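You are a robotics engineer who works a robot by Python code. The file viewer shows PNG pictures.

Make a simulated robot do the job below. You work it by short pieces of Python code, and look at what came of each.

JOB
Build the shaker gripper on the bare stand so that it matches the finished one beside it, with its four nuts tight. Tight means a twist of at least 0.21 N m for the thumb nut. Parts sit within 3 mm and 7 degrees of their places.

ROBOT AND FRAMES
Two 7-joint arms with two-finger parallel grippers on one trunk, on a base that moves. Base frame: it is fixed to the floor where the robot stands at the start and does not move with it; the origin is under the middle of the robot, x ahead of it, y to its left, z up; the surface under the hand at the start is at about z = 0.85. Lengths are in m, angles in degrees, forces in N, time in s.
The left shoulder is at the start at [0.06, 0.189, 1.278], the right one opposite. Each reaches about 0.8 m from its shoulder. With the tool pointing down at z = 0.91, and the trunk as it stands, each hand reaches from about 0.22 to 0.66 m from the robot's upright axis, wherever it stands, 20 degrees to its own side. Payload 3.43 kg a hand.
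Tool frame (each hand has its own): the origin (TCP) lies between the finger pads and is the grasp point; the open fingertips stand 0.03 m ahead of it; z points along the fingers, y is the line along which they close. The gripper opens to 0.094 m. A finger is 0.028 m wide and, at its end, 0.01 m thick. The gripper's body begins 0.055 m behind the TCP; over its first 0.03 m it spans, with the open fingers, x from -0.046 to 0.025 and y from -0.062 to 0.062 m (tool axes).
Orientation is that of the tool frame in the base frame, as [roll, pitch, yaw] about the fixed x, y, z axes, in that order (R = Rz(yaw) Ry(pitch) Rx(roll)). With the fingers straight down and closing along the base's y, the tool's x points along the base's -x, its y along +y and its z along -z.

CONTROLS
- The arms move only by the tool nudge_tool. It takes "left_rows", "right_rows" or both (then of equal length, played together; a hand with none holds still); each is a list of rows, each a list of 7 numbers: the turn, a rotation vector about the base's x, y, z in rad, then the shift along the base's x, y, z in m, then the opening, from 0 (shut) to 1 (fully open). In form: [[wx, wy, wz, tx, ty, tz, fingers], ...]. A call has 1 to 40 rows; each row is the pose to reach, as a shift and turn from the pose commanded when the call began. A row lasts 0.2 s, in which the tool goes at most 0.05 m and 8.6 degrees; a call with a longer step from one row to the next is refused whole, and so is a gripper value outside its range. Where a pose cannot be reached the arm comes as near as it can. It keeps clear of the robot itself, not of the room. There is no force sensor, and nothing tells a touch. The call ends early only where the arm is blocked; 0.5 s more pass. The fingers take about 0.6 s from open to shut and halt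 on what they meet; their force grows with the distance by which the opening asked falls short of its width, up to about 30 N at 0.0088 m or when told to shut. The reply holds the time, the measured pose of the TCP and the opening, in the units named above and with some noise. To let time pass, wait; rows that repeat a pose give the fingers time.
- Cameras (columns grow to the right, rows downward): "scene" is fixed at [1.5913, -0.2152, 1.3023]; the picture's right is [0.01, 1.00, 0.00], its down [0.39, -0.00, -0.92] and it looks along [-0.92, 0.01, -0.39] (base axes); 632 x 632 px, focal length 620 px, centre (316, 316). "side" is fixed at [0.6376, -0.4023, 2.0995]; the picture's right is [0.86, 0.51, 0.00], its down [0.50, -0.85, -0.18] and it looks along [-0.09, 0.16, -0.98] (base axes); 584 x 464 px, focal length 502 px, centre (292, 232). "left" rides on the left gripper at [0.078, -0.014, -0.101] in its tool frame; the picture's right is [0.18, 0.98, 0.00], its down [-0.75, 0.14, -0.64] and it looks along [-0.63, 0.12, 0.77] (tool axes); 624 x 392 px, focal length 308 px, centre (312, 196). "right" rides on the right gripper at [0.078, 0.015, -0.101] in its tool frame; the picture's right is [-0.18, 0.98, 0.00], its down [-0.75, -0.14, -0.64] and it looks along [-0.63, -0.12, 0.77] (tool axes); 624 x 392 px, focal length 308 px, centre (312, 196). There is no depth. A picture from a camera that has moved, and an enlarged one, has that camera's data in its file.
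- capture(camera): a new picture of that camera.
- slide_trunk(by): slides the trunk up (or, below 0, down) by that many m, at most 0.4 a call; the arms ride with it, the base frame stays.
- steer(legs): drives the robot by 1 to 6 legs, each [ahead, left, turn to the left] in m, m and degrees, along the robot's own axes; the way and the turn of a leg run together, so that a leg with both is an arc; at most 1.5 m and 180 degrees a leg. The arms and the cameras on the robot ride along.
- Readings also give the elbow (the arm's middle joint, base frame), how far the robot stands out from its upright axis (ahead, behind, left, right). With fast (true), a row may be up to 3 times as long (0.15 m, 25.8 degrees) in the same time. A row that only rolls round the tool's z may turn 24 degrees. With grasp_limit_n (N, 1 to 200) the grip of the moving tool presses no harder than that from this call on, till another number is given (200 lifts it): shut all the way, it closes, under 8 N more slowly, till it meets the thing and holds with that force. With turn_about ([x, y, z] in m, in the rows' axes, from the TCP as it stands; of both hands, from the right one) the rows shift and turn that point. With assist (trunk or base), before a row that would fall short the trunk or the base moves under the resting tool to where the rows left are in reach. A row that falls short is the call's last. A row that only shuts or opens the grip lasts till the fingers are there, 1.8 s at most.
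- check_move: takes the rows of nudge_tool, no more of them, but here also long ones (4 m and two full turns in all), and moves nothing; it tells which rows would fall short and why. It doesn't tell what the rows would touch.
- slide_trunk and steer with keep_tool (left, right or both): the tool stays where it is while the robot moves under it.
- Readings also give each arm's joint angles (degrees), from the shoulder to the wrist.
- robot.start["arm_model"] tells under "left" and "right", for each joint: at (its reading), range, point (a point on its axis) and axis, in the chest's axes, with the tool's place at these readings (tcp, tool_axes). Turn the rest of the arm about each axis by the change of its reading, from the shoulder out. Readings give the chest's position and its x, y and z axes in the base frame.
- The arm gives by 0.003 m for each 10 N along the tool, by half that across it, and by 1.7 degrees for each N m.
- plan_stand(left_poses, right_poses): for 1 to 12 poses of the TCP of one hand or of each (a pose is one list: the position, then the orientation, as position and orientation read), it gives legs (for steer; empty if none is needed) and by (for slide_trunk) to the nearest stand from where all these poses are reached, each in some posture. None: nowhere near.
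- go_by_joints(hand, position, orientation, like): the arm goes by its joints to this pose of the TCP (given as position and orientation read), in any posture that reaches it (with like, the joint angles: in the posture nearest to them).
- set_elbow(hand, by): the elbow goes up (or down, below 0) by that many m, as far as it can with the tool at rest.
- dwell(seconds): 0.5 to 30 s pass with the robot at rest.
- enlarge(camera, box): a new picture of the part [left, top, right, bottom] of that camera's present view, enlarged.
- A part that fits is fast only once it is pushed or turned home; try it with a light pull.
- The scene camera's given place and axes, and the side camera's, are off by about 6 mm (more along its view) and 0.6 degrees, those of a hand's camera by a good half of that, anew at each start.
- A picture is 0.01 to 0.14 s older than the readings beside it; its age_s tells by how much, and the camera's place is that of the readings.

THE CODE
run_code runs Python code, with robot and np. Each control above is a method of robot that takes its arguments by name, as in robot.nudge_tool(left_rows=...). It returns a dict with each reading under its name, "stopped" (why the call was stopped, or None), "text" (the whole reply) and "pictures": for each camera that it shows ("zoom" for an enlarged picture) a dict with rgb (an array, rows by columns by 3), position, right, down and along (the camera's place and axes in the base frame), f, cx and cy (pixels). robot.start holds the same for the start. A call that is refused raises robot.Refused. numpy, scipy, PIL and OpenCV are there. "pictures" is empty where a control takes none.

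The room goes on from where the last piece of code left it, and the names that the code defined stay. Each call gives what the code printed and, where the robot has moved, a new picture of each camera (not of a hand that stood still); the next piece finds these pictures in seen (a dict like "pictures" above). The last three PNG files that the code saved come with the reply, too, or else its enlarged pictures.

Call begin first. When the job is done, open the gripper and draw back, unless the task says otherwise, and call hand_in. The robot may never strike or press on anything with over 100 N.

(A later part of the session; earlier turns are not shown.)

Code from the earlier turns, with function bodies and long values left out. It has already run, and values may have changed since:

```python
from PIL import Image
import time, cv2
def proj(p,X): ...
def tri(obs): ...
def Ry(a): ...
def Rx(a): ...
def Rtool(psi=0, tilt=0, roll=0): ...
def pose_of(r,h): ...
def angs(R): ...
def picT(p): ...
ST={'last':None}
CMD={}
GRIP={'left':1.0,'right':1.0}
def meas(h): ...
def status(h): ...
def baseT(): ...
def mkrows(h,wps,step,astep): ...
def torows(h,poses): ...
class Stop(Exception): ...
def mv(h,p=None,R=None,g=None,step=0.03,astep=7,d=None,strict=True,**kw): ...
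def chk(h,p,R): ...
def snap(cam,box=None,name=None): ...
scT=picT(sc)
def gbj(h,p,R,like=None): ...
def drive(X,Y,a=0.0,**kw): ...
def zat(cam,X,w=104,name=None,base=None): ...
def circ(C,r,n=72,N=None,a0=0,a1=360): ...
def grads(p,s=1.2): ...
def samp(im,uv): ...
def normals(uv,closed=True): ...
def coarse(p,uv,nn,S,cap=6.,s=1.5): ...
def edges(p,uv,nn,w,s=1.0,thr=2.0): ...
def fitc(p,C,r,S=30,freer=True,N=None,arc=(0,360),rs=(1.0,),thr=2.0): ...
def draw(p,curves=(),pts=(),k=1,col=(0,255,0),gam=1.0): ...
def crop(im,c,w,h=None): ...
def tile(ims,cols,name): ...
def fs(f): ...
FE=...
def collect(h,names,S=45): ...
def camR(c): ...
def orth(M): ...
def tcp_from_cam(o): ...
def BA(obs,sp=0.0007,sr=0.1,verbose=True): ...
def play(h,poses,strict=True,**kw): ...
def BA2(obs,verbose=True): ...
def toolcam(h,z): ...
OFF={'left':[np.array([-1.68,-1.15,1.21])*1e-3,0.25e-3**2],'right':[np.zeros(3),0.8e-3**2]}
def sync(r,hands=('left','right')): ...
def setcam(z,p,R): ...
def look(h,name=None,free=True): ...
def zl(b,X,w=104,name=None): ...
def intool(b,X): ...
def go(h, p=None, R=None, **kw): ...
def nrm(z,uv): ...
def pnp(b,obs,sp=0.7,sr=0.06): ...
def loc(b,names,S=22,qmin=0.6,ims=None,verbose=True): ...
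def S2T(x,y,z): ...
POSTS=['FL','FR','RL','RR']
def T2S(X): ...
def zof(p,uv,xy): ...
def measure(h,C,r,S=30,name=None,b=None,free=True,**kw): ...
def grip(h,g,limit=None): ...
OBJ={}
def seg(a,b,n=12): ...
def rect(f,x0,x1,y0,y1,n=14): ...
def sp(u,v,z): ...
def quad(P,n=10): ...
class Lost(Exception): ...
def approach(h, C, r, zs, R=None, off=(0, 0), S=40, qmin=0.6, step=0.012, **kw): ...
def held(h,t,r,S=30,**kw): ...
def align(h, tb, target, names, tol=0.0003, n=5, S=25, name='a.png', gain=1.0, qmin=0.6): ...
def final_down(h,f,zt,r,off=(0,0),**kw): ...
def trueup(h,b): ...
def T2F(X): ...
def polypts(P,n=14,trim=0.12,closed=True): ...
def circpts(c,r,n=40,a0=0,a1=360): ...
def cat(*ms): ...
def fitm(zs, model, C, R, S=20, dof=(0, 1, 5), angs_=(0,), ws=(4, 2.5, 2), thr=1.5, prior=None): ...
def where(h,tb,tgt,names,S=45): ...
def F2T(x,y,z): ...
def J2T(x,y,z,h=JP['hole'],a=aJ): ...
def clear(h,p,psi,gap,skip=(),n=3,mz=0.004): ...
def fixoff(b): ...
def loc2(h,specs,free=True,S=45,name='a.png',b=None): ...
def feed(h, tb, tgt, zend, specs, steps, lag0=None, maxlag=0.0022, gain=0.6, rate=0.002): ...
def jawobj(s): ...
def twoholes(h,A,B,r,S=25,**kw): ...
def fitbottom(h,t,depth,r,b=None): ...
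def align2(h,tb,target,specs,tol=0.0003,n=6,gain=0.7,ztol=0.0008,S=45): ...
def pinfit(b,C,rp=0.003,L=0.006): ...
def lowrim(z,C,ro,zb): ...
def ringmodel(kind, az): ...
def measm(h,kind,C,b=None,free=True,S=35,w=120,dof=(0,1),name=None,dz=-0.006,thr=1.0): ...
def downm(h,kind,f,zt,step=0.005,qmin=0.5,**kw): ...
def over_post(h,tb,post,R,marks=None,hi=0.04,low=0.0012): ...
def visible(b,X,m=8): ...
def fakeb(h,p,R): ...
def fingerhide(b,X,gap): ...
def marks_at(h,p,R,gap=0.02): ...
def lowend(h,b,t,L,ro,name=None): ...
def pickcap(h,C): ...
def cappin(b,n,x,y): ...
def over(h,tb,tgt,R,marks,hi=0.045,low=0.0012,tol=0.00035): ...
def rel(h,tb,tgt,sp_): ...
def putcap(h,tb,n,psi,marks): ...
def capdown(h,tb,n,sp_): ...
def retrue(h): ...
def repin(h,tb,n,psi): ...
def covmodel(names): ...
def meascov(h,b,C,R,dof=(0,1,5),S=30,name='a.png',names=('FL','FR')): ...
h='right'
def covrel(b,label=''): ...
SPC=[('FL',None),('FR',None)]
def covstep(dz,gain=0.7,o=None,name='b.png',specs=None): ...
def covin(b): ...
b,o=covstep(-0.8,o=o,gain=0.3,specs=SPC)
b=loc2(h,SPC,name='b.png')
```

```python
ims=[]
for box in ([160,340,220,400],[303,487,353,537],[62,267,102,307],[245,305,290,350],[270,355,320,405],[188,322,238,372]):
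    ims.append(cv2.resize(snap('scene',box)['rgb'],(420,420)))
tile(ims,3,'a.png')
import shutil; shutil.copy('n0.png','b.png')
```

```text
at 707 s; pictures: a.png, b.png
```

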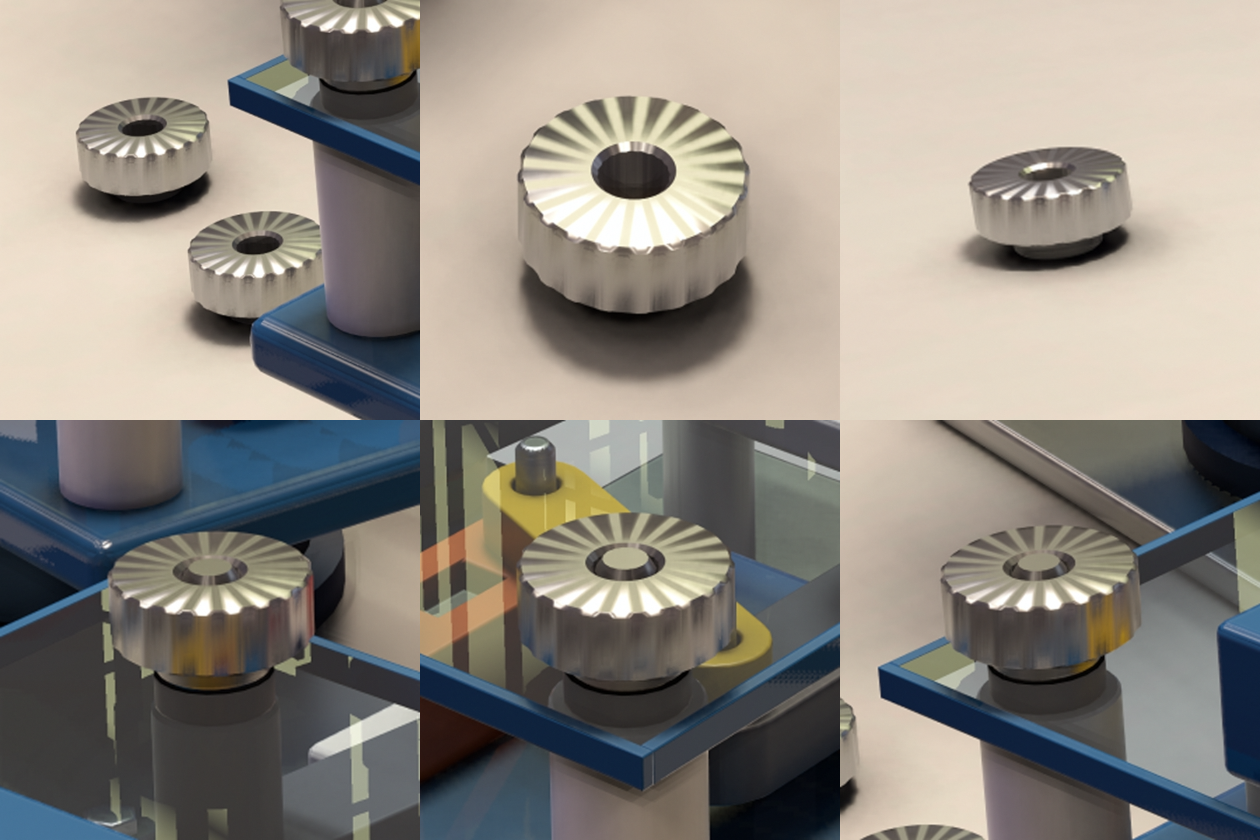

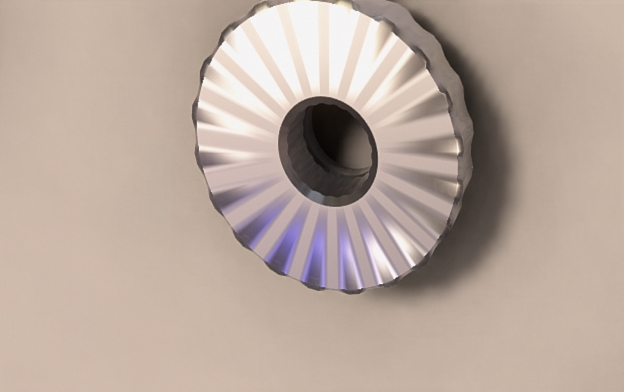

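```python
import time
OBJ['cover']=([S2T(x,y,0)[:2] for x in np.arange(-18,103,6) for y in np.arange(-84,85,6)],0.002,0.957)
OBJ['tab']=([S2T(85,y,0)[:2] for y in np.arange(-14,15,4)],0.008,0.984)
print({k:(np.round(v[0][0],4),v[1:]) for k,v in OBJ.items() if k.startswith('nut') or k in POSTS})
h='right'
drive(0.285,0.33); retrue('right')
N3=np.array([0.787,0.325,0.867])
for psi in (0,60,90,120,-90):
    print(psi,clear(h,np.r_[N3[:2],0.885],psi,0.045,skip=('nut3',)))
R=Rtool(90)
print(chk(h,np.r_[N3[:2],1.05],R),chk(h,np.r_[N3[:2],0.885],R))
status(h)
```

```text
{'FL': (array([0.5709, 0.3256]), (0.004, np.float64(0.9733632734389729))), 'FR': (array([0.5706, 0.2256]), (0.004, np.float64(0.9733632734389729))), 'RL': (array([0.653 , 0.3413]), (0.004, np.float64(0.9733632734389729))), 'RR': (array([0.6526, 0.2093]), (0.004, np.float64(0.9733632734389729))), 'nut1': (array([0.8285, 0.7189]), (0.014, 0.867)), 'nut2': (array([0.7937, 0.3873]), (0.014, 0.867)), 'nut3': (array([0.7874, 0.3254]), (0.014, 0.867)), 'nut4': (array([ 0.7825, -0.0912]), (0.014, 0.867))}
base [0.2855 0.3271 0.1   ]
0 [(14.8, 'nut2', 'tip+'), (25.0, 'RL', 'cam'), (35.0, 'tab', 'cam')]
60 [(28.3, 'nut2', 'tip+'), (38.2, 'tab', 'cam'), (49.8, 'nut2', 'tip-')]
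90 [(35.8, 'nut2', 'tip-'), (41.6, 'nut2', 'tip+'), (65.0, 'cover', 'body')]
120 [(21.7, 'nut2', 'tip-'), (55.3, 'nut2', 'tip+'), (58.9, 'cover', 'body')]
-90 [(35.8, 'nut2', 'tip+'), (39.1, 'fin_top', 'cam'), (41.6, 'nut2', 'tip-')]
every row is in reach every row is in reach
right t 708.4 pos [0.7272 0.3129 1.0499] ang [-89.6   0.3   0. ] gap 0.0279 err mm [0.6 0.3 0.1] J [-24.2, 29.8, 28.1, 86.7, -0.4, 35.3, 114.3]
at 708 s; pictures: scene, right, left, side
```

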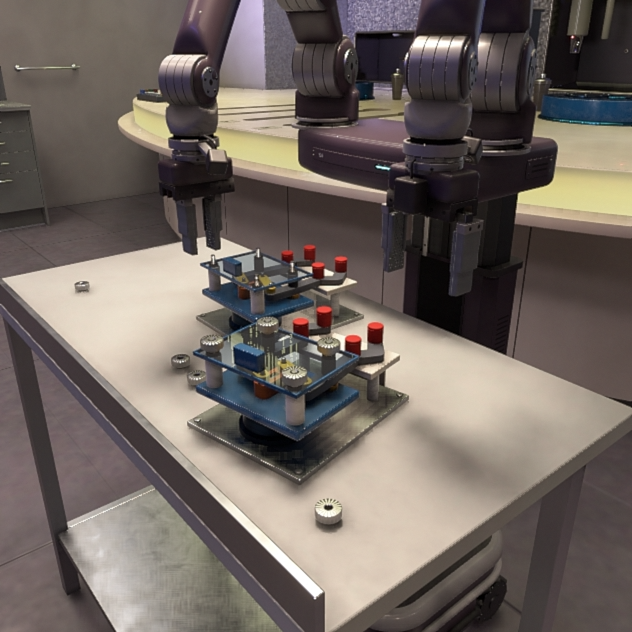

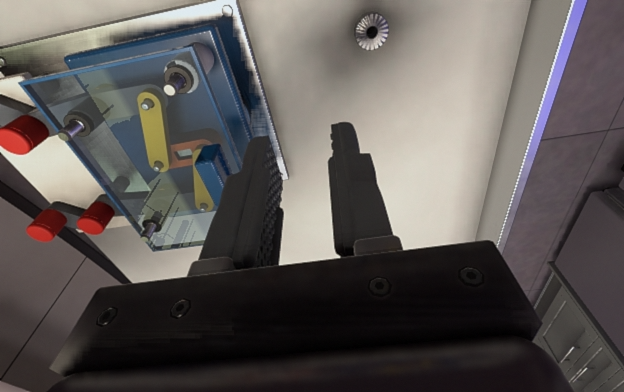

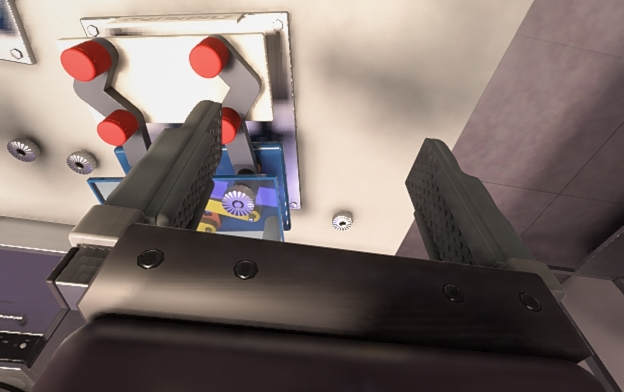

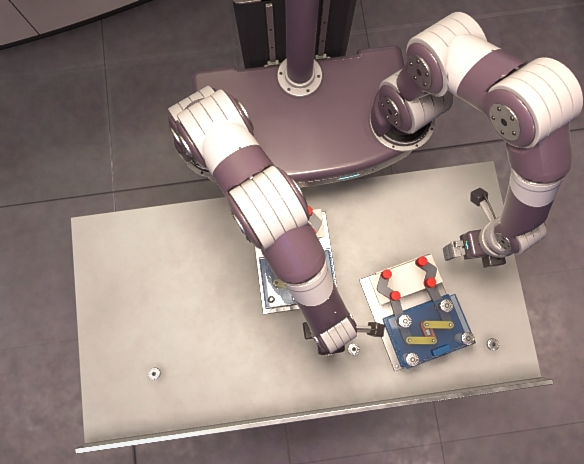

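```python
b=loc2(h,[('FL',None),('RL',None),('FR',None)]); trueup(h,b)
z=zl(b,np.array([0.7937,0.3873,0.867]),name='c.png')
grip(h,0.5,limit=30)
mv(h,R=Rtool(0)); 
go(h,np.r_[N3[:2],1.05],Rtool(90))
go(h,np.r_[N3[:2]+[0,0.03],0.98],step=0.015)
b1=look(h); z1=zl(b1,N3,name='a.png')
go(h,np.r_[N3[:2],0.93],step=0.012)
b2=look(h); z2=zl(b2,N3,name='b.png'); Image.fromarray(z['rgb']).save('c.png')
print(proj(z1,N3),proj(z2,N3))
```

```text
loc2 ['FL', 'RL', 'FR'] [ 2.02  0.51  0.08  0.04  0.01 -0.07] 0.17 gap 0.047
[313.729  195.8735] [312.1252 195.9345]
at 719 s; pictures: scene, right, side, a.png, b.png, c.png
```

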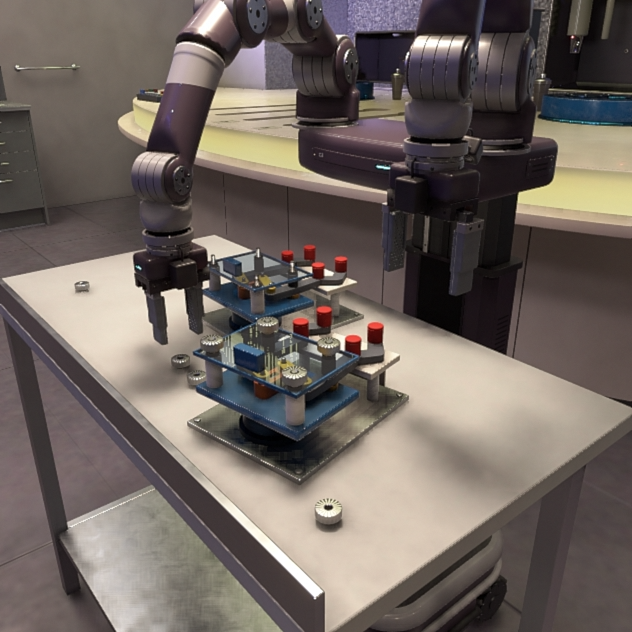

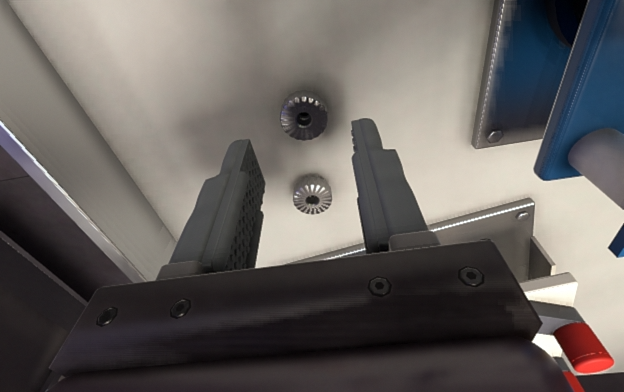

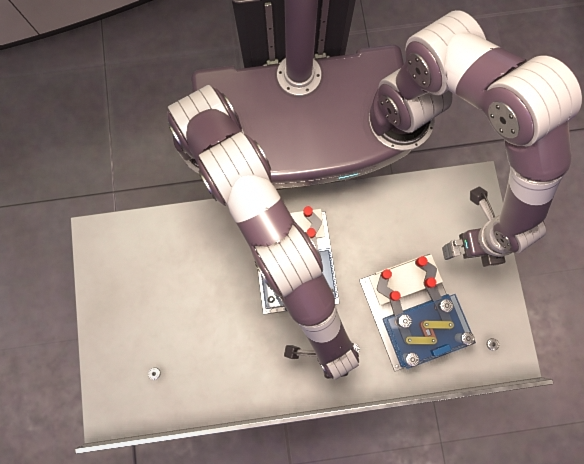

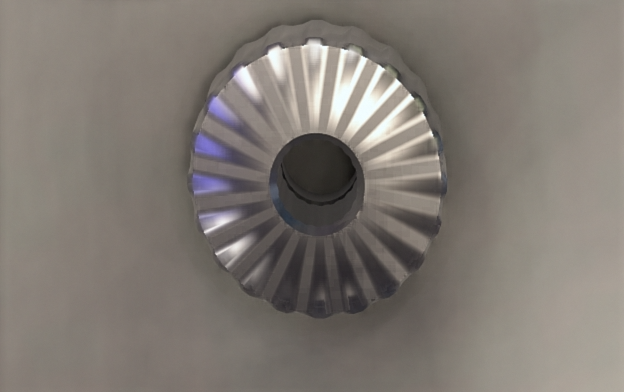

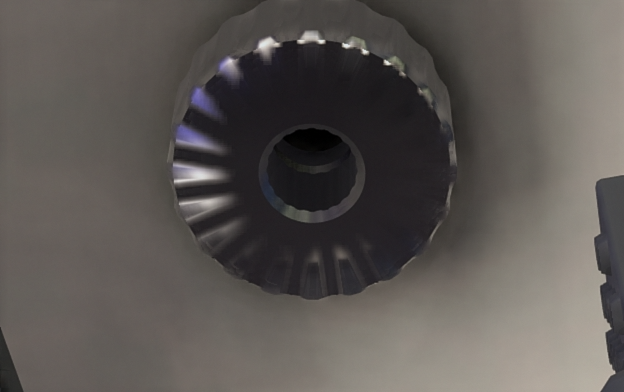

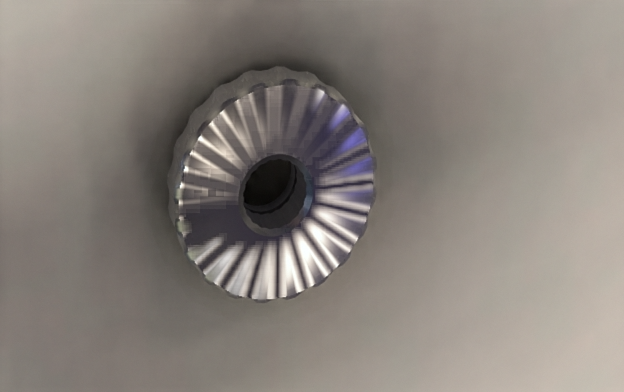

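```python
f1=fitc(z1,N3,0.0052,S=40,rs=(0.95,1,1.05),thr=1.0); f2=fitc(z2,N3,0.0052,S=40,rs=(0.95,1,1.05),thr=1.0)
g1=fitc(z1,f1['C'],0.0132,S=0,thr=1.0); g2=fitc(z2,f2['C'],0.0132,S=0,thr=1.0)
for f in (f1,f2,g1,g2): print(fs(f))
print(tri([(z1,*f1['uv']),(z2,*f2['uv'])]) if False else '')
def tri2(pairs):
    A=np.zeros((3,3));B=np.zeros(3)
    for z,uv in pairs:
        d=z['along']+z['right']*(uv[0]-z['cx'])/z['f']+z['down']*(uv[1]-z['cy'])/z['f']; d/=np.linalg.norm(d)
        M=np.eye(3)-np.outer(d,d); A+=M; B+=M@z['position']
    return np.linalg.solve(A,B)
print(tri2([(z1,f1['uv']),(z2,f2['uv'])])*1000)
tile([draw(z1,[f1['curve'],g1['curve']],[f1['uv']],gam=0.6),draw(z2,[f2['curve'],g2['curve']],[f2['uv']],gam=0.6)],2,'a.png')
print(intool(b2,f2['C'])*1000)
```

```text
C [786.4  324.05 867.  ] r 5.15 q 0.98 rms 0.27
C [786.55 322.78 867.  ] r 5.14 q 1.00 rms 0.16
C [786.39 324.04 867.  ] r 13.44 q 0.66 rms 0.35
C [786.57 322.78 867.  ] r 13.29 q 0.68 rms 0.44

[787.0003 325.224  861.8853]
[ 2.1087 -0.691  63.1316]
at 719 s; pictures: a.png
```

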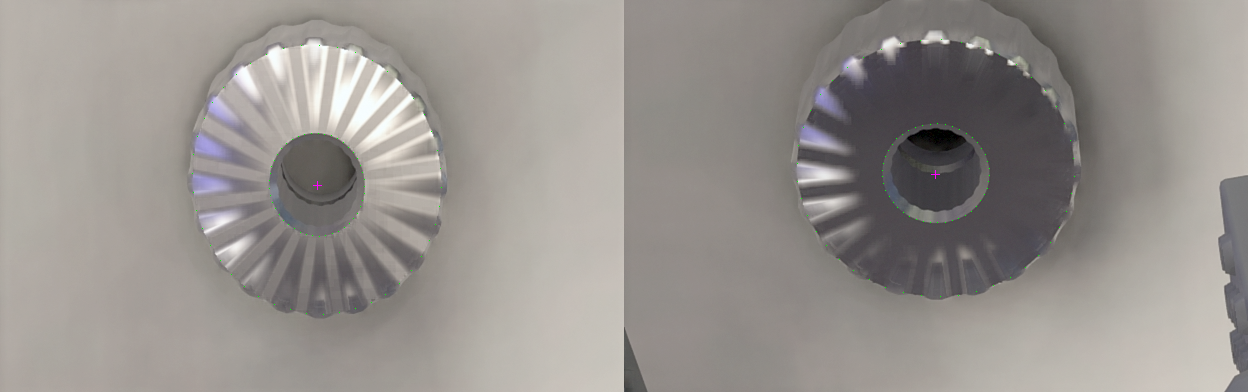

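```python
V=[(z2,f2['uv'])]; Cn=f2['C'].copy()
for psi in (45,0,-45,-90):
    print(psi,clear(h,np.r_[N3[:2],0.93],psi,0.047,skip=('nut3',),n=2))
ims=[]
for psi in (45,0,-45,-90,-45,0,45,90):
    mv(h,R=Rtool(psi))
    b=look(h); z=zl(b,Cn); f=fitc(z,Cn,0.00515,S=30,thr=1.0); print(psi,fs(f),np.round(intool(b,f['C'])*1000,2),np.round(b['tcp']*1000,2))
    if f['q']>0.7: V.append((z,f['uv']))
    ims.append(crop(draw(z,[f['curve']],[f['uv']],gam=0.6),f['uv'],300))
tile(ims,4,'a.png')
print(tri2(V)*1000)
```

```text
45 [(72.8, 'cover', 'fin+'), (77.0, 'cover', 'tip+')]
0 [(95.9, 'cover', 'fin+'), (96.1, 'cover', 'fin-')]
-45 [(72.9, 'cover', 'fin-'), (74.7, 'tab', 'body')]
-90 [(72.5, 'cover', 'fin-'), (76.8, 'tab', 'body')]
45 C [784.87 323.05 867.  ] r 5.12 q 0.90 rms 0.27 [ 1.93 -0.52 63.12] [786.37 324.96 930.11]
0 C [785.03 324.9  867.  ] r 5.12 q 1.00 rms 0.24 [ 1.41 -0.28 62.9 ] [786.24 325.15 929.91]
-45 C [785.31 324.9  867.  ] r 5.08 q 1.00 rms 0.15 [ 0.71 -0.4  63.34] [786.12 324.76 930.34]
-90 C [785.65 324.81 867.  ] r 5.10 q 1.00 rms 0.16 [-0.4  -0.66 63.62] [786.28 324.86 930.62]
-45 C [785.37 324.61 867.  ] r 5.09 q 1.00 rms 0.15 [ 0.24 -0.75 63.31] [786.26 324.91 930.31]
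0 C [784.71 324.25 867.  ] r 5.12 q 0.99 rms 0.22 [ 0.45 -0.25 63.08] [785.53 324.5  930.08]
45 C [784.67 324.05 867.  ] r 5.13 q 0.92 rms 0.25 [ 1.38 -0.01 63.4 ] [786.1  324.93 930.39]
90 C [785.55 322.94 867.  ] r 5.15 q 1.00 rms 0.17 [ 1.68  0.56 63.06] [786.32 324.93 930.05]
[785.867  324.0262 864.9092]
at 733 s; pictures: scene, side, a.png
```

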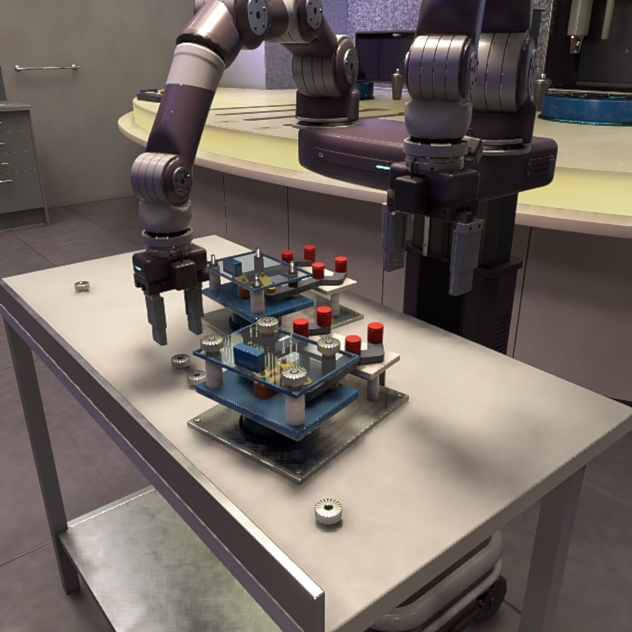

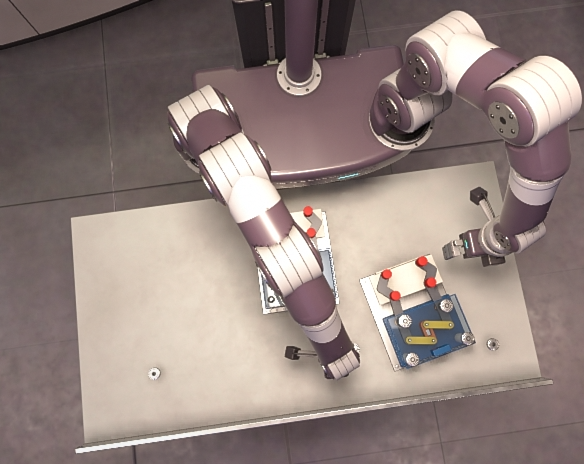

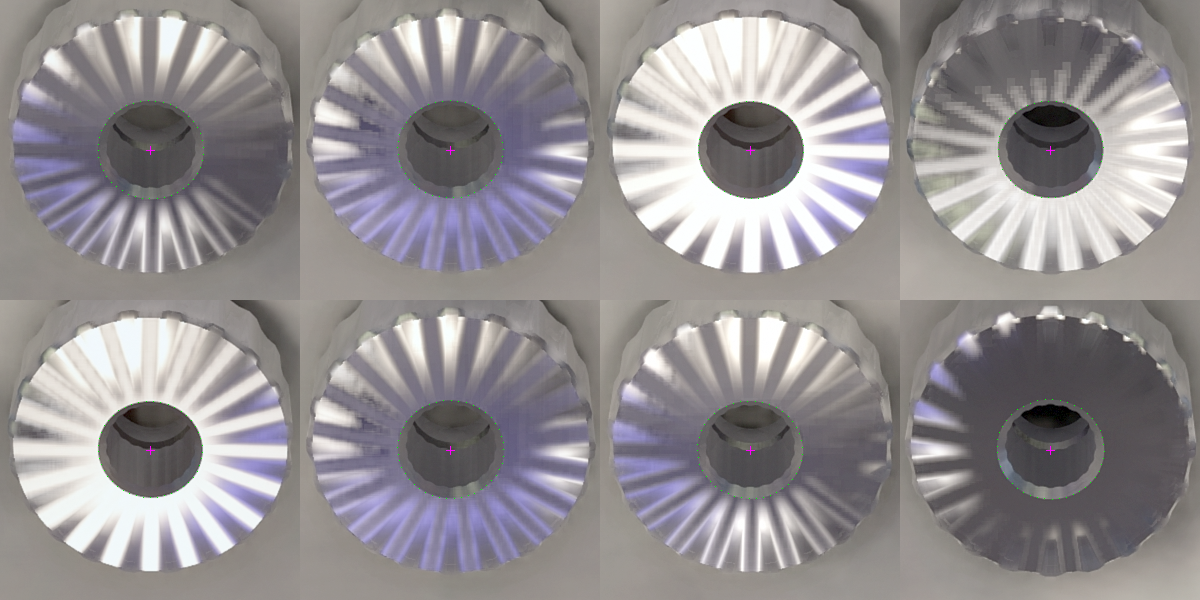

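```python
ZN=0.865; RN=0.00519
def nutfit(b,C,S=30,name=None,say=True):
    z=zl(b,C); f=fitc(z,C,RN,S=S,thr=0.8)
    if f['q']<0.6 or abs(f['r']/RN-1)>0.04:
        g=fitc(z,C,0.0134,S=S,thr=0.8); f2=fitc(z,g['C'],RN,S=0,thr=0.8)
        if f2['q']>f['q']-0.1 and abs(f2['r']/RN-1)<0.04: f=f2
    f['t']=intool(b,f['C']); f['Cr']=b['position']+(f['C']-b['position'])*RN/f['r']; f['tr']=intool(b,f['Cr'])
    f['im']=crop(draw(z,[f['curve']],[f['uv']],gam=0.6),f['uv'],392); f['b']=b
    f['ok']=f['q']>0.55 and abs(f['r']/RN-1)<0.04
    if say: print('nut',fs(f),'tool',np.round(f['t']*1000,2),'by r',np.round(f['tr']*1000,2))
    if name: Image.fromarray(f['im']).save(name)
    return f
YC={'right':0.0002,'left':0.00035}
def nutdown(h,C,zs):
    ims=[]; b=look(h); f=nutfit(b,C)
    for zt in zs:
        if not f['ok']: Image.fromarray(f['im']).save('a.png'); raise Lost('nut')
        e=b['Rt']@np.array([f['t'][0],f['t'][1]-YC[h],0])
        g=0.8 if np.linalg.norm(e)<0.0015 else 1
        mv(h,d=(g*e[0],g*e[1],zt-b['tcp'][2]),step=0.006)
        b=look(h); f=nutfit(b,f['C']); ims.append(f['im'])
    tile(ims,3,'a.png'); return f
f=nutdown(h,np.array([0.7859,0.324,ZN]),[0.91,0.898,0.889,0.884])
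status(h)
snap('scene',[140,320,220,400],'b.png');
```

```text
nut C [785.76 323.88 865.  ] r 5.22 q 1.00 rms 0.16 tool [ 0.73  0.34 65.05] by r [ 1.15  0.44 64.18]
nut C [785.56 324.45 865.  ] r 5.21 q 1.00 rms 0.16 tool [-0.47  0.26 45.89] by r [-0.17  0.33 45.35]
nut C [785.58 324.29 865.  ] r 5.21 q 1.00 rms 0.16 tool [ 0.61  0.05 32.38] by r [ 0.91  0.12 31.89]
nut C [785.28 324.01 865.  ] r 5.22 q 0.99 rms 0.19 tool [ 0.14  1.01 24.21] by r [ 0.61  1.11 23.47]
nut C [785.59 324.16 865.  ] r 5.21 q 1.00 rms 0.21 tool [ 0.17 -0.04 19.04] by r [ 0.53  0.04 18.5 ]
right t 736.5 pos [0.7857 0.3244 0.8851] ang [89.8 -0.2  0.2] gap 0.047 err mm [-1.  -0.1  1.6] J [-22.5, 64.4, 24.7, 58.6, -0.2, 32.4, -66.9]
at 737 s; pictures: scene, right, side, a.png, b.png
```

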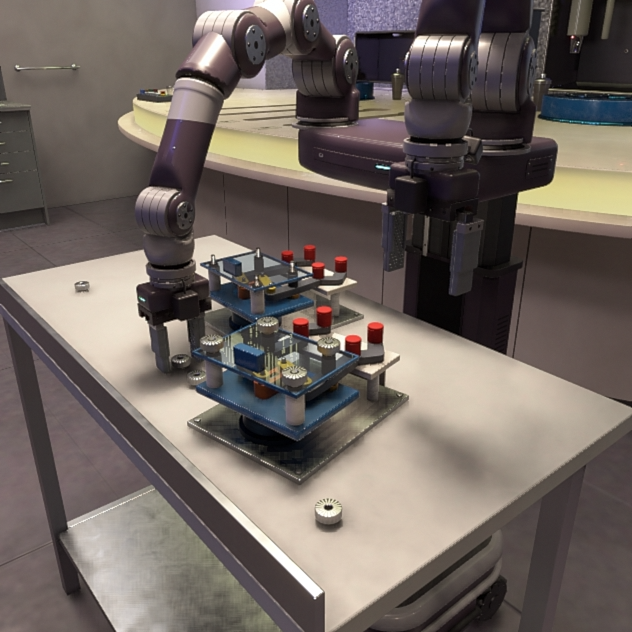

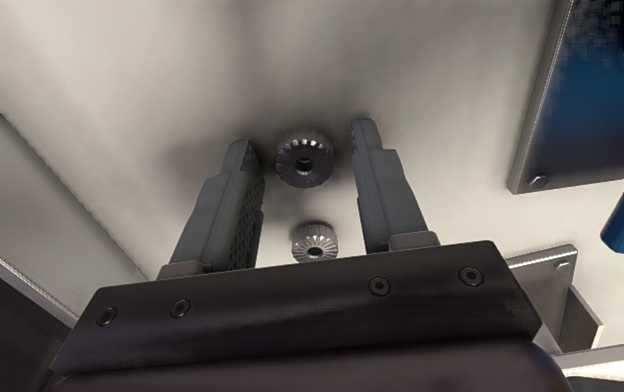

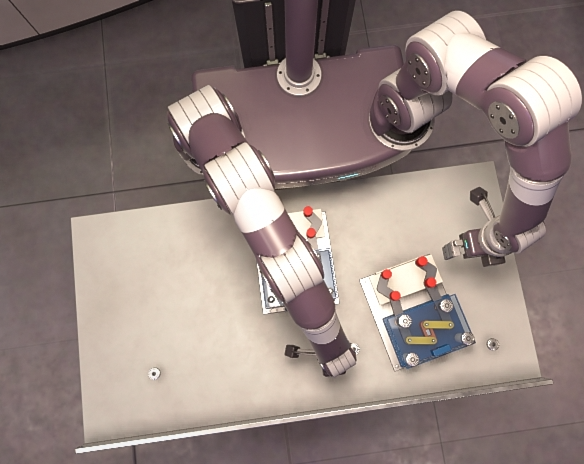

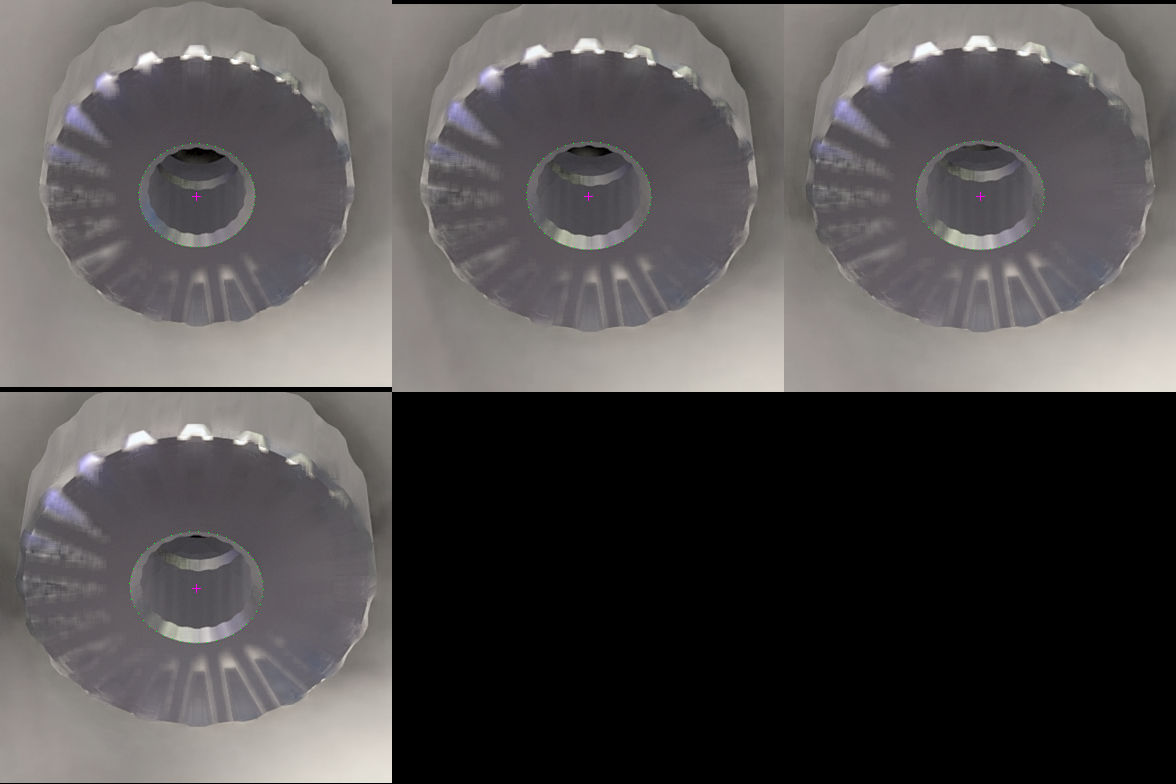

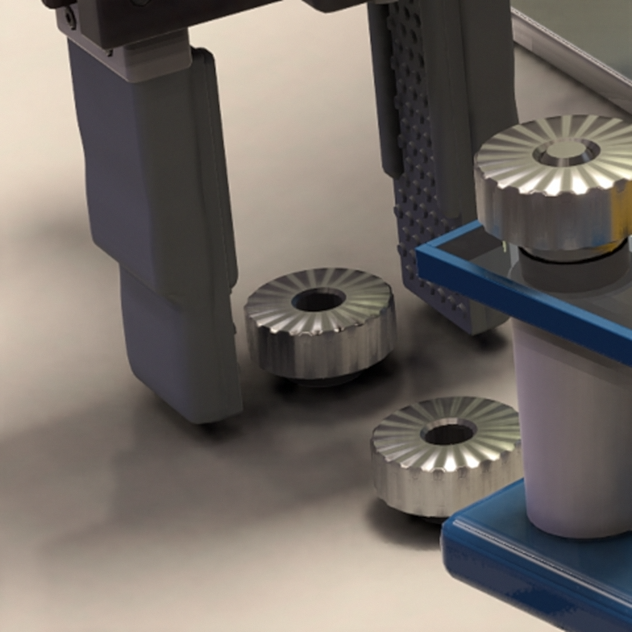

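```python
RN=0.005205
grip(h,0.34,limit=12); grip(h,0.0,limit=12); grip(h,0.0,limit=20)
b=look(h); f=nutfit(b,f['C'],name='a.png'); tN=f['t'].copy()
mv(h,d=(0,0,0.02),step=0.006)
b=look(h); f=nutfit(b,b['tcp']+b['Rt']@tN,name='b.png')
snap('scene',[140,300,220,380],'c.png'); status(h)
```

```text
gap 0.0317
gap 0.0276
gap 0.0273
nut C [785.5  324.11 865.  ] r 5.22 q 0.96 rms 0.27 tool [ 0.22  0.12 19.26] by r [ 0.39  0.15 19.01]
nut C [784.95 323.68 884.49] r 5.22 q 0.98 rms 0.29 tool [ 0.22  0.12 19.26] by r [ 0.37  0.15 19.03]
right t 741.0 pos [0.7854 0.324  0.9039] ang [90.2 -0.   0. ] gap 0.0273 err mm [-1.3 -0.5  0.4] J [-22.4, 60.5, 25.4, 61.4, 0.1, 32.6, -67.7]
at 741 s; pictures: scene, right, side, a.png, b.png, c.png
```

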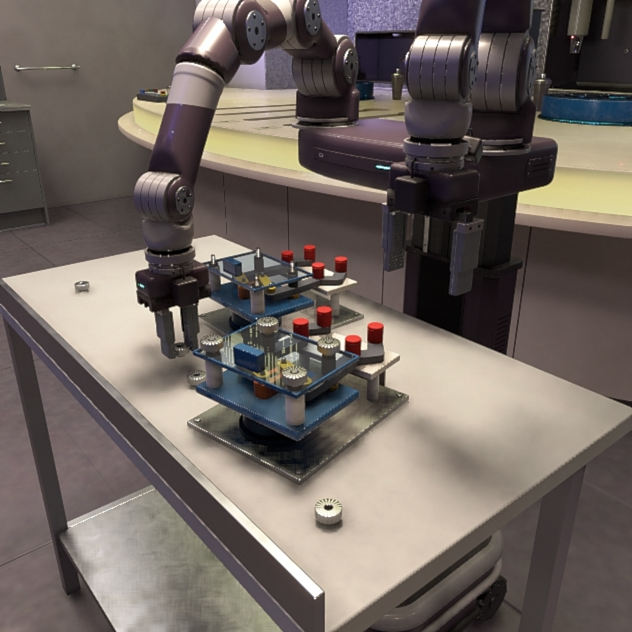

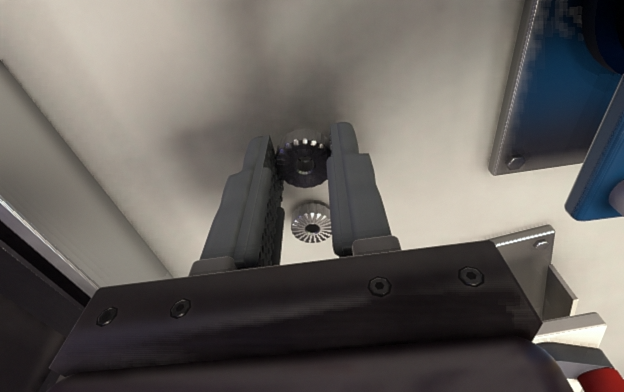

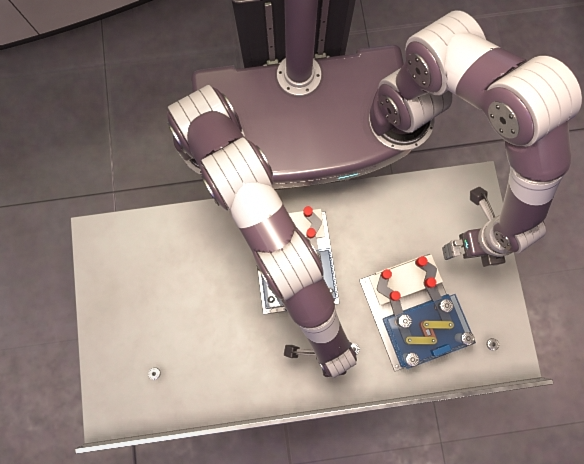

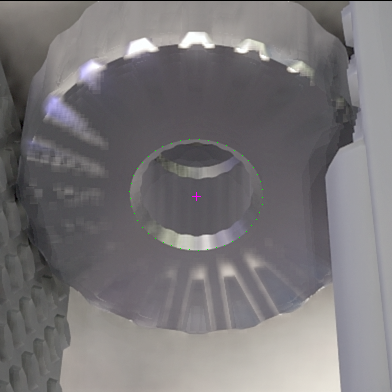

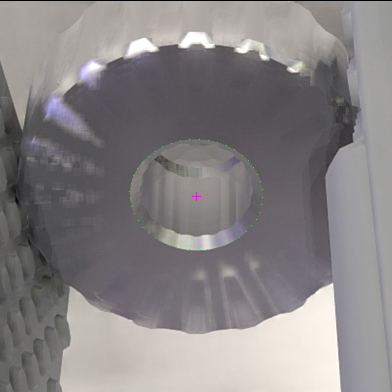

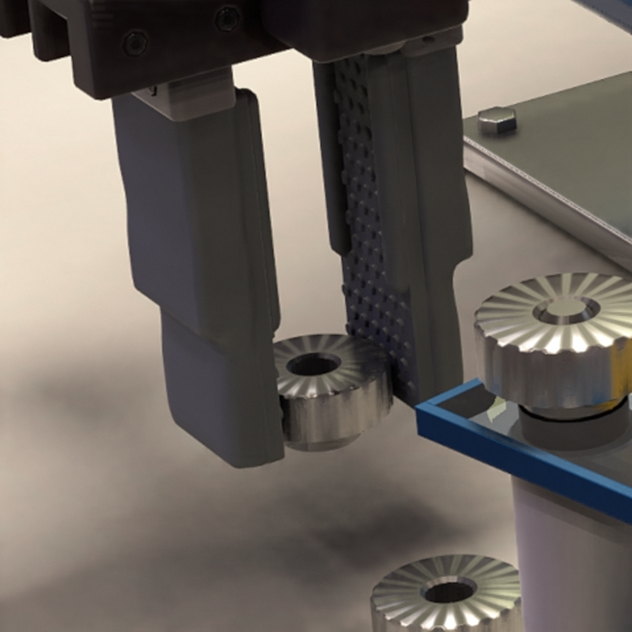

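```python
OBJ.pop('nut3',None)
HN=0.0145
tN=np.array([0.00027,0.00013,0.0192]); tb=tN+[0,0,HN]
mv(h,d=(0,0,0.145),step=0.015)
go(h,np.array([0.72,0.25,1.05]),Rtool(66))
drive(0.22,0.33); retrue('right')
R=Rtool(66); P=FE['RR'][0]
go(h,P+[0,0,0.04]-R@tb,R,step=0.015)
print(marks_at(h,P-R@tb,R,0.028))
b=loc2(h,[('FL',None),('FR',None),('RL',None)]); trueup(h,b)
print(np.round((b['tcp']+b['Rt']@tb-P)*1000,2)); status(h)
```

```text
base [ 0.2135  0.3328 -0.1   ]
['FL', 'FR']
loc2 ['FL', 'FR', 'RL'] [ 0.13  0.18 -0.1  -0.01  0.04 -0.03] 0.14 [ 0.37 -0.55 39.76]
right t 747.6 pos [0.6537 0.208  1.0468] ang [65.9 -0.  -0.1] gap 0.0273 err mm [ 0.5 -1.  -0. ] J [-9.8, 23.0, 33.2, 93.9, -0.2, 29.8, -55.9]
at 748 s; pictures: scene, right, left, side, a.png
```

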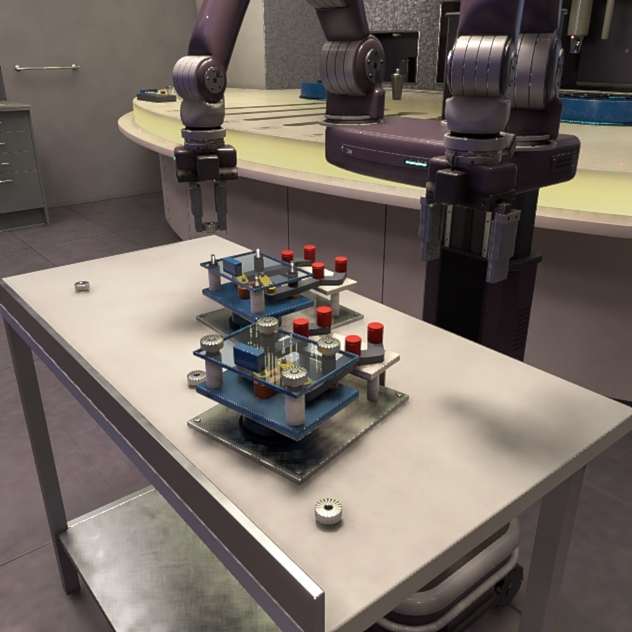

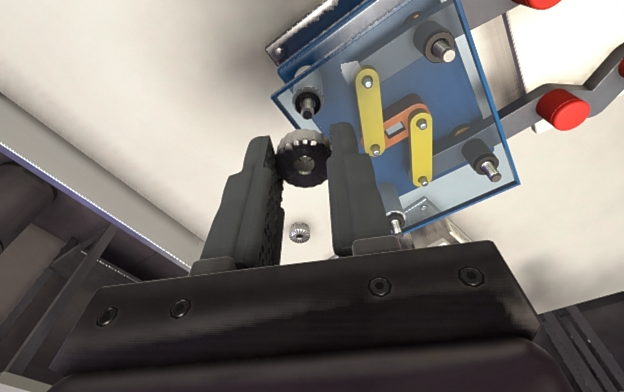

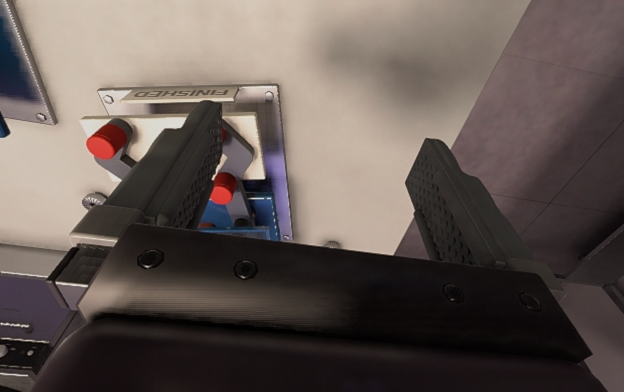

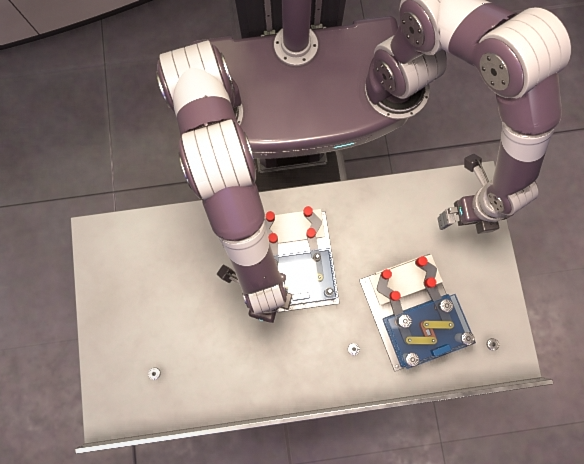

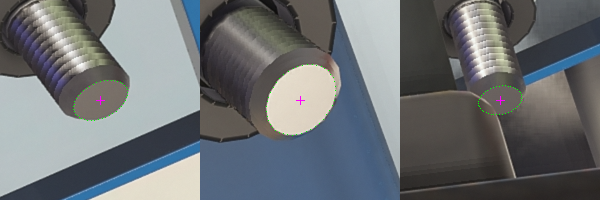

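```python
PSI={'right':66.0}
def turn(h,psi,dz=0.0,dxy=(0,0),astep=8.0,g=None,**kw):
    p0=CMD[h][0].copy(); a0=PSI[h]; n=max(1,int(np.ceil(abs(psi-a0)/astep-1e-9)))
    g=GRIP[h] if g is None else g
    poses=[(p0+np.r_[dxy,dz]*i/n,Rtool(a0+(psi-a0)*i/n),g) for i in range(1,n+1)]
    r=play(h,poses,**kw); PSI[h]=psi; return r
def J(h): return np.array(ST['last'][h+'_joint angles'])
def locany(h,post,gap=0.028,free=True,name='a.png',skip=()):
    m=[n for n in marks_at(h,CMD[h][0]+OFF[h][0],CMD[h][1],gap) if n!=post and n not in skip]
    if not m: return None
    try: return loc2(h,[(n,None) for n in m],free=free,name=name)
    except Lost: return None
mv(h,d=(0,0,-0.028),step=0.007)
t0=time.time()
for psi in (66,120,170,120,66,20,-20,-60,-100,-150,-60,66):
    turn(h,psi)
    b=locany(h,'RR')
    if b is not None: print('| psi',psi,'off',np.round((b['tcp']+b['Rt']@tb-P)*1000,2),np.round(angs(b['Rt']),2),J(h))
    else: print('psi',psi,'no marks',J(h))
print(time.time()-t0)
```

```text
loc2 ['FL', 'FR'] [ 0.23 -0.08 -0.37 -0.01 -0.   -0.01] 0.02 | psi 66 off [ 0.96 -0.32 11.42] [65.88 -0.04 -0.06] [ -9.8  26.7  34.8  92.2  -0.2  26.2 -55.8]
loc2 ['FR'] [ 0.23 -0.02 -0.18 -0.   -0.   -0.  ] 0.0 | psi 120 off [ 1.36  0.17 11.23] [119.98   0.19   0.22] [  -9.8   27.    34.7   91.9    0.2   26.6 -110.2]
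loc2 ['RL'] [ 0.05 -0.23 -0.29 -0.   -0.   -0.  ] 0.0 | psi 170 off [ 1.5  -0.06 11.17] [170.21   0.4    0.01] [  -9.7   26.9   34.7   91.8    0.2   26.9 -160.7]
loc2 ['FR'] [ 0.03  0.14  0.07  0.    0.   -0.  ] 0.0 | psi 120 off [ 1.    0.23 11.32] [120.34   0.12   0.37] [  -9.9   26.9   34.7   91.9   -0.1   26.8 -110.3]
loc2 ['FL', 'FR'] [ 0.36  0.57 -0.34 -0.01 -0.   -0.03] 0.06 | psi 66 off [ 1.36  1.2  11.1 ] [66.25  0.11  0.18] [ -9.9  27.   34.6  91.9   0.4  26.5 -56.6]
psi 20 no marks [ -9.7  26.8  34.6  92.3   0.7  26.3 -10.9]
psi -20 no marks [-10.   26.7  34.8  92.4  -0.2  25.9  30.2]
loc2 ['FR'] [-0.15 -0.32  0.2  -0.    0.    0.  ] 0.0 | psi -60 off [ 1.41  0.72 11.33] [-59.92   0.04  -0.09] [-9.8 26.9 34.6 92.1  0.1 26.4 69.9]
loc2 ['FR'] [ 0.09 -0.28  0.05 -0.    0.    0.  ] 0.0 | psi -100 off [ 1.85  0.56 11.34] [-99.96   0.16   0.01] [ -9.9  26.8  34.7  92.1  -0.3  26.4 110.2]
loc2 ['FL', 'RL'] [-0.62 -0.68 -0.01 -0.   -0.    0.02] 0.02 | psi -150 off [ 1.23 -0.14 11.25] [-149.87    0.03   -0.02] [ -9.8  26.7  34.9  92.1   0.1  26.3 159.7]
loc2 ['FR'] [ 0.39  0.02 -0.17 -0.   -0.   -0.  ] 0.0 | psi -60 off [ 1.86  0.03 10.94] [-60.12   0.2   -0.12] [-9.9 26.9 34.7 92.  -0.4 26.4 70.5]
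loc2 ['FL', 'FR'] [ 0.34  0.25  0.24 -0.01  0.   -0.09] 0.13 | psi 66 off [ 1.46  0.53 11.72] [66.26 -0.03  0.04] [ -9.9  26.8  34.7  92.    0.   26.5 -56.3]
49.2773118019104
at 770 s; pictures: scene, right, side, a.png
```

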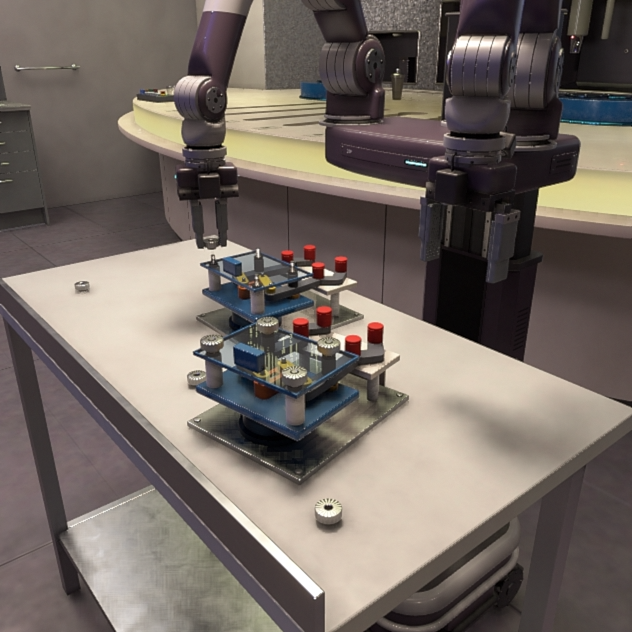

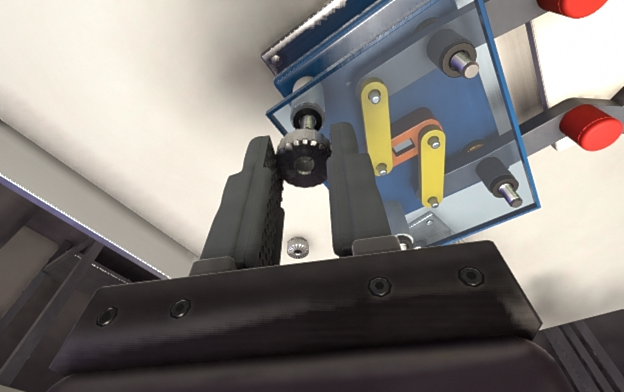

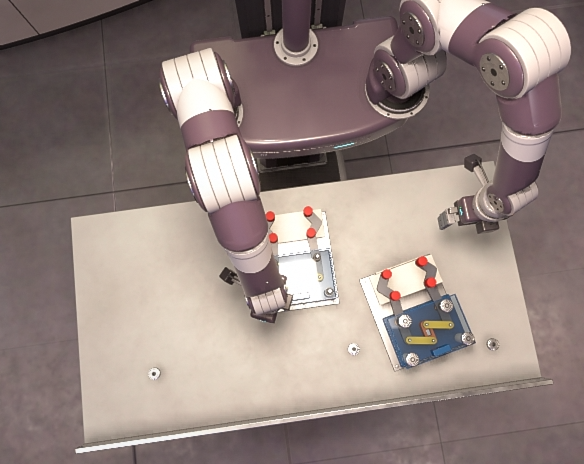

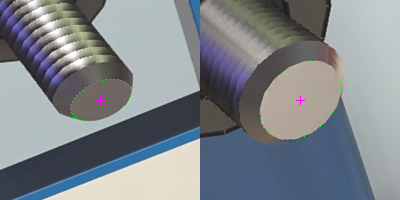

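```python
SP=[('FL',None),('FR',None)]
mv(h,d=(-0.0014,-0.0003,-0.006),step=0.003)
b=align2(h,tb,P+[0,0,0.0015],SP,tol=0.00035)
def scz(post,name=None,w=40,dz=0.0):
    u=proj(scT,FE[post][0]+[0,0,dz]); return snap('scene',[u[0]-w/2,u[1]-w/2,u[0]+w/2,u[1]+w/2],name)
scz('RR','b.png',50);
```

```text
loc2 ['FL', 'FR'] [-0.68  0.09 -0.03  0.    0.    0.03] 0.04   err [ 0.53 -0.35 -4.1 ] ang [66.2  -0.11  0.05]
loc2 ['FL', 'FR'] [ 0.37 -0.01 -0.31 -0.01 -0.   -0.02] 0.03   err [-0.79  0.42  0.14] ang [66.2  -0.06  0.04]
loc2 ['FL', 'FR'] [ 0.2   0.04 -0.11 -0.01 -0.   -0.02] 0.03   err [-0.66  0.45 -0.05] ang [66.19 -0.06  0.03]
loc2 ['FL', 'FR'] [ 0.26 -0.03 -0.55 -0.   -0.    0.02] 0.03   err [-0.12  0.07  0.73] ang [66.2  -0.13  0.04]
at 773 s; pictures: scene, right, side, a.png, b.png
```

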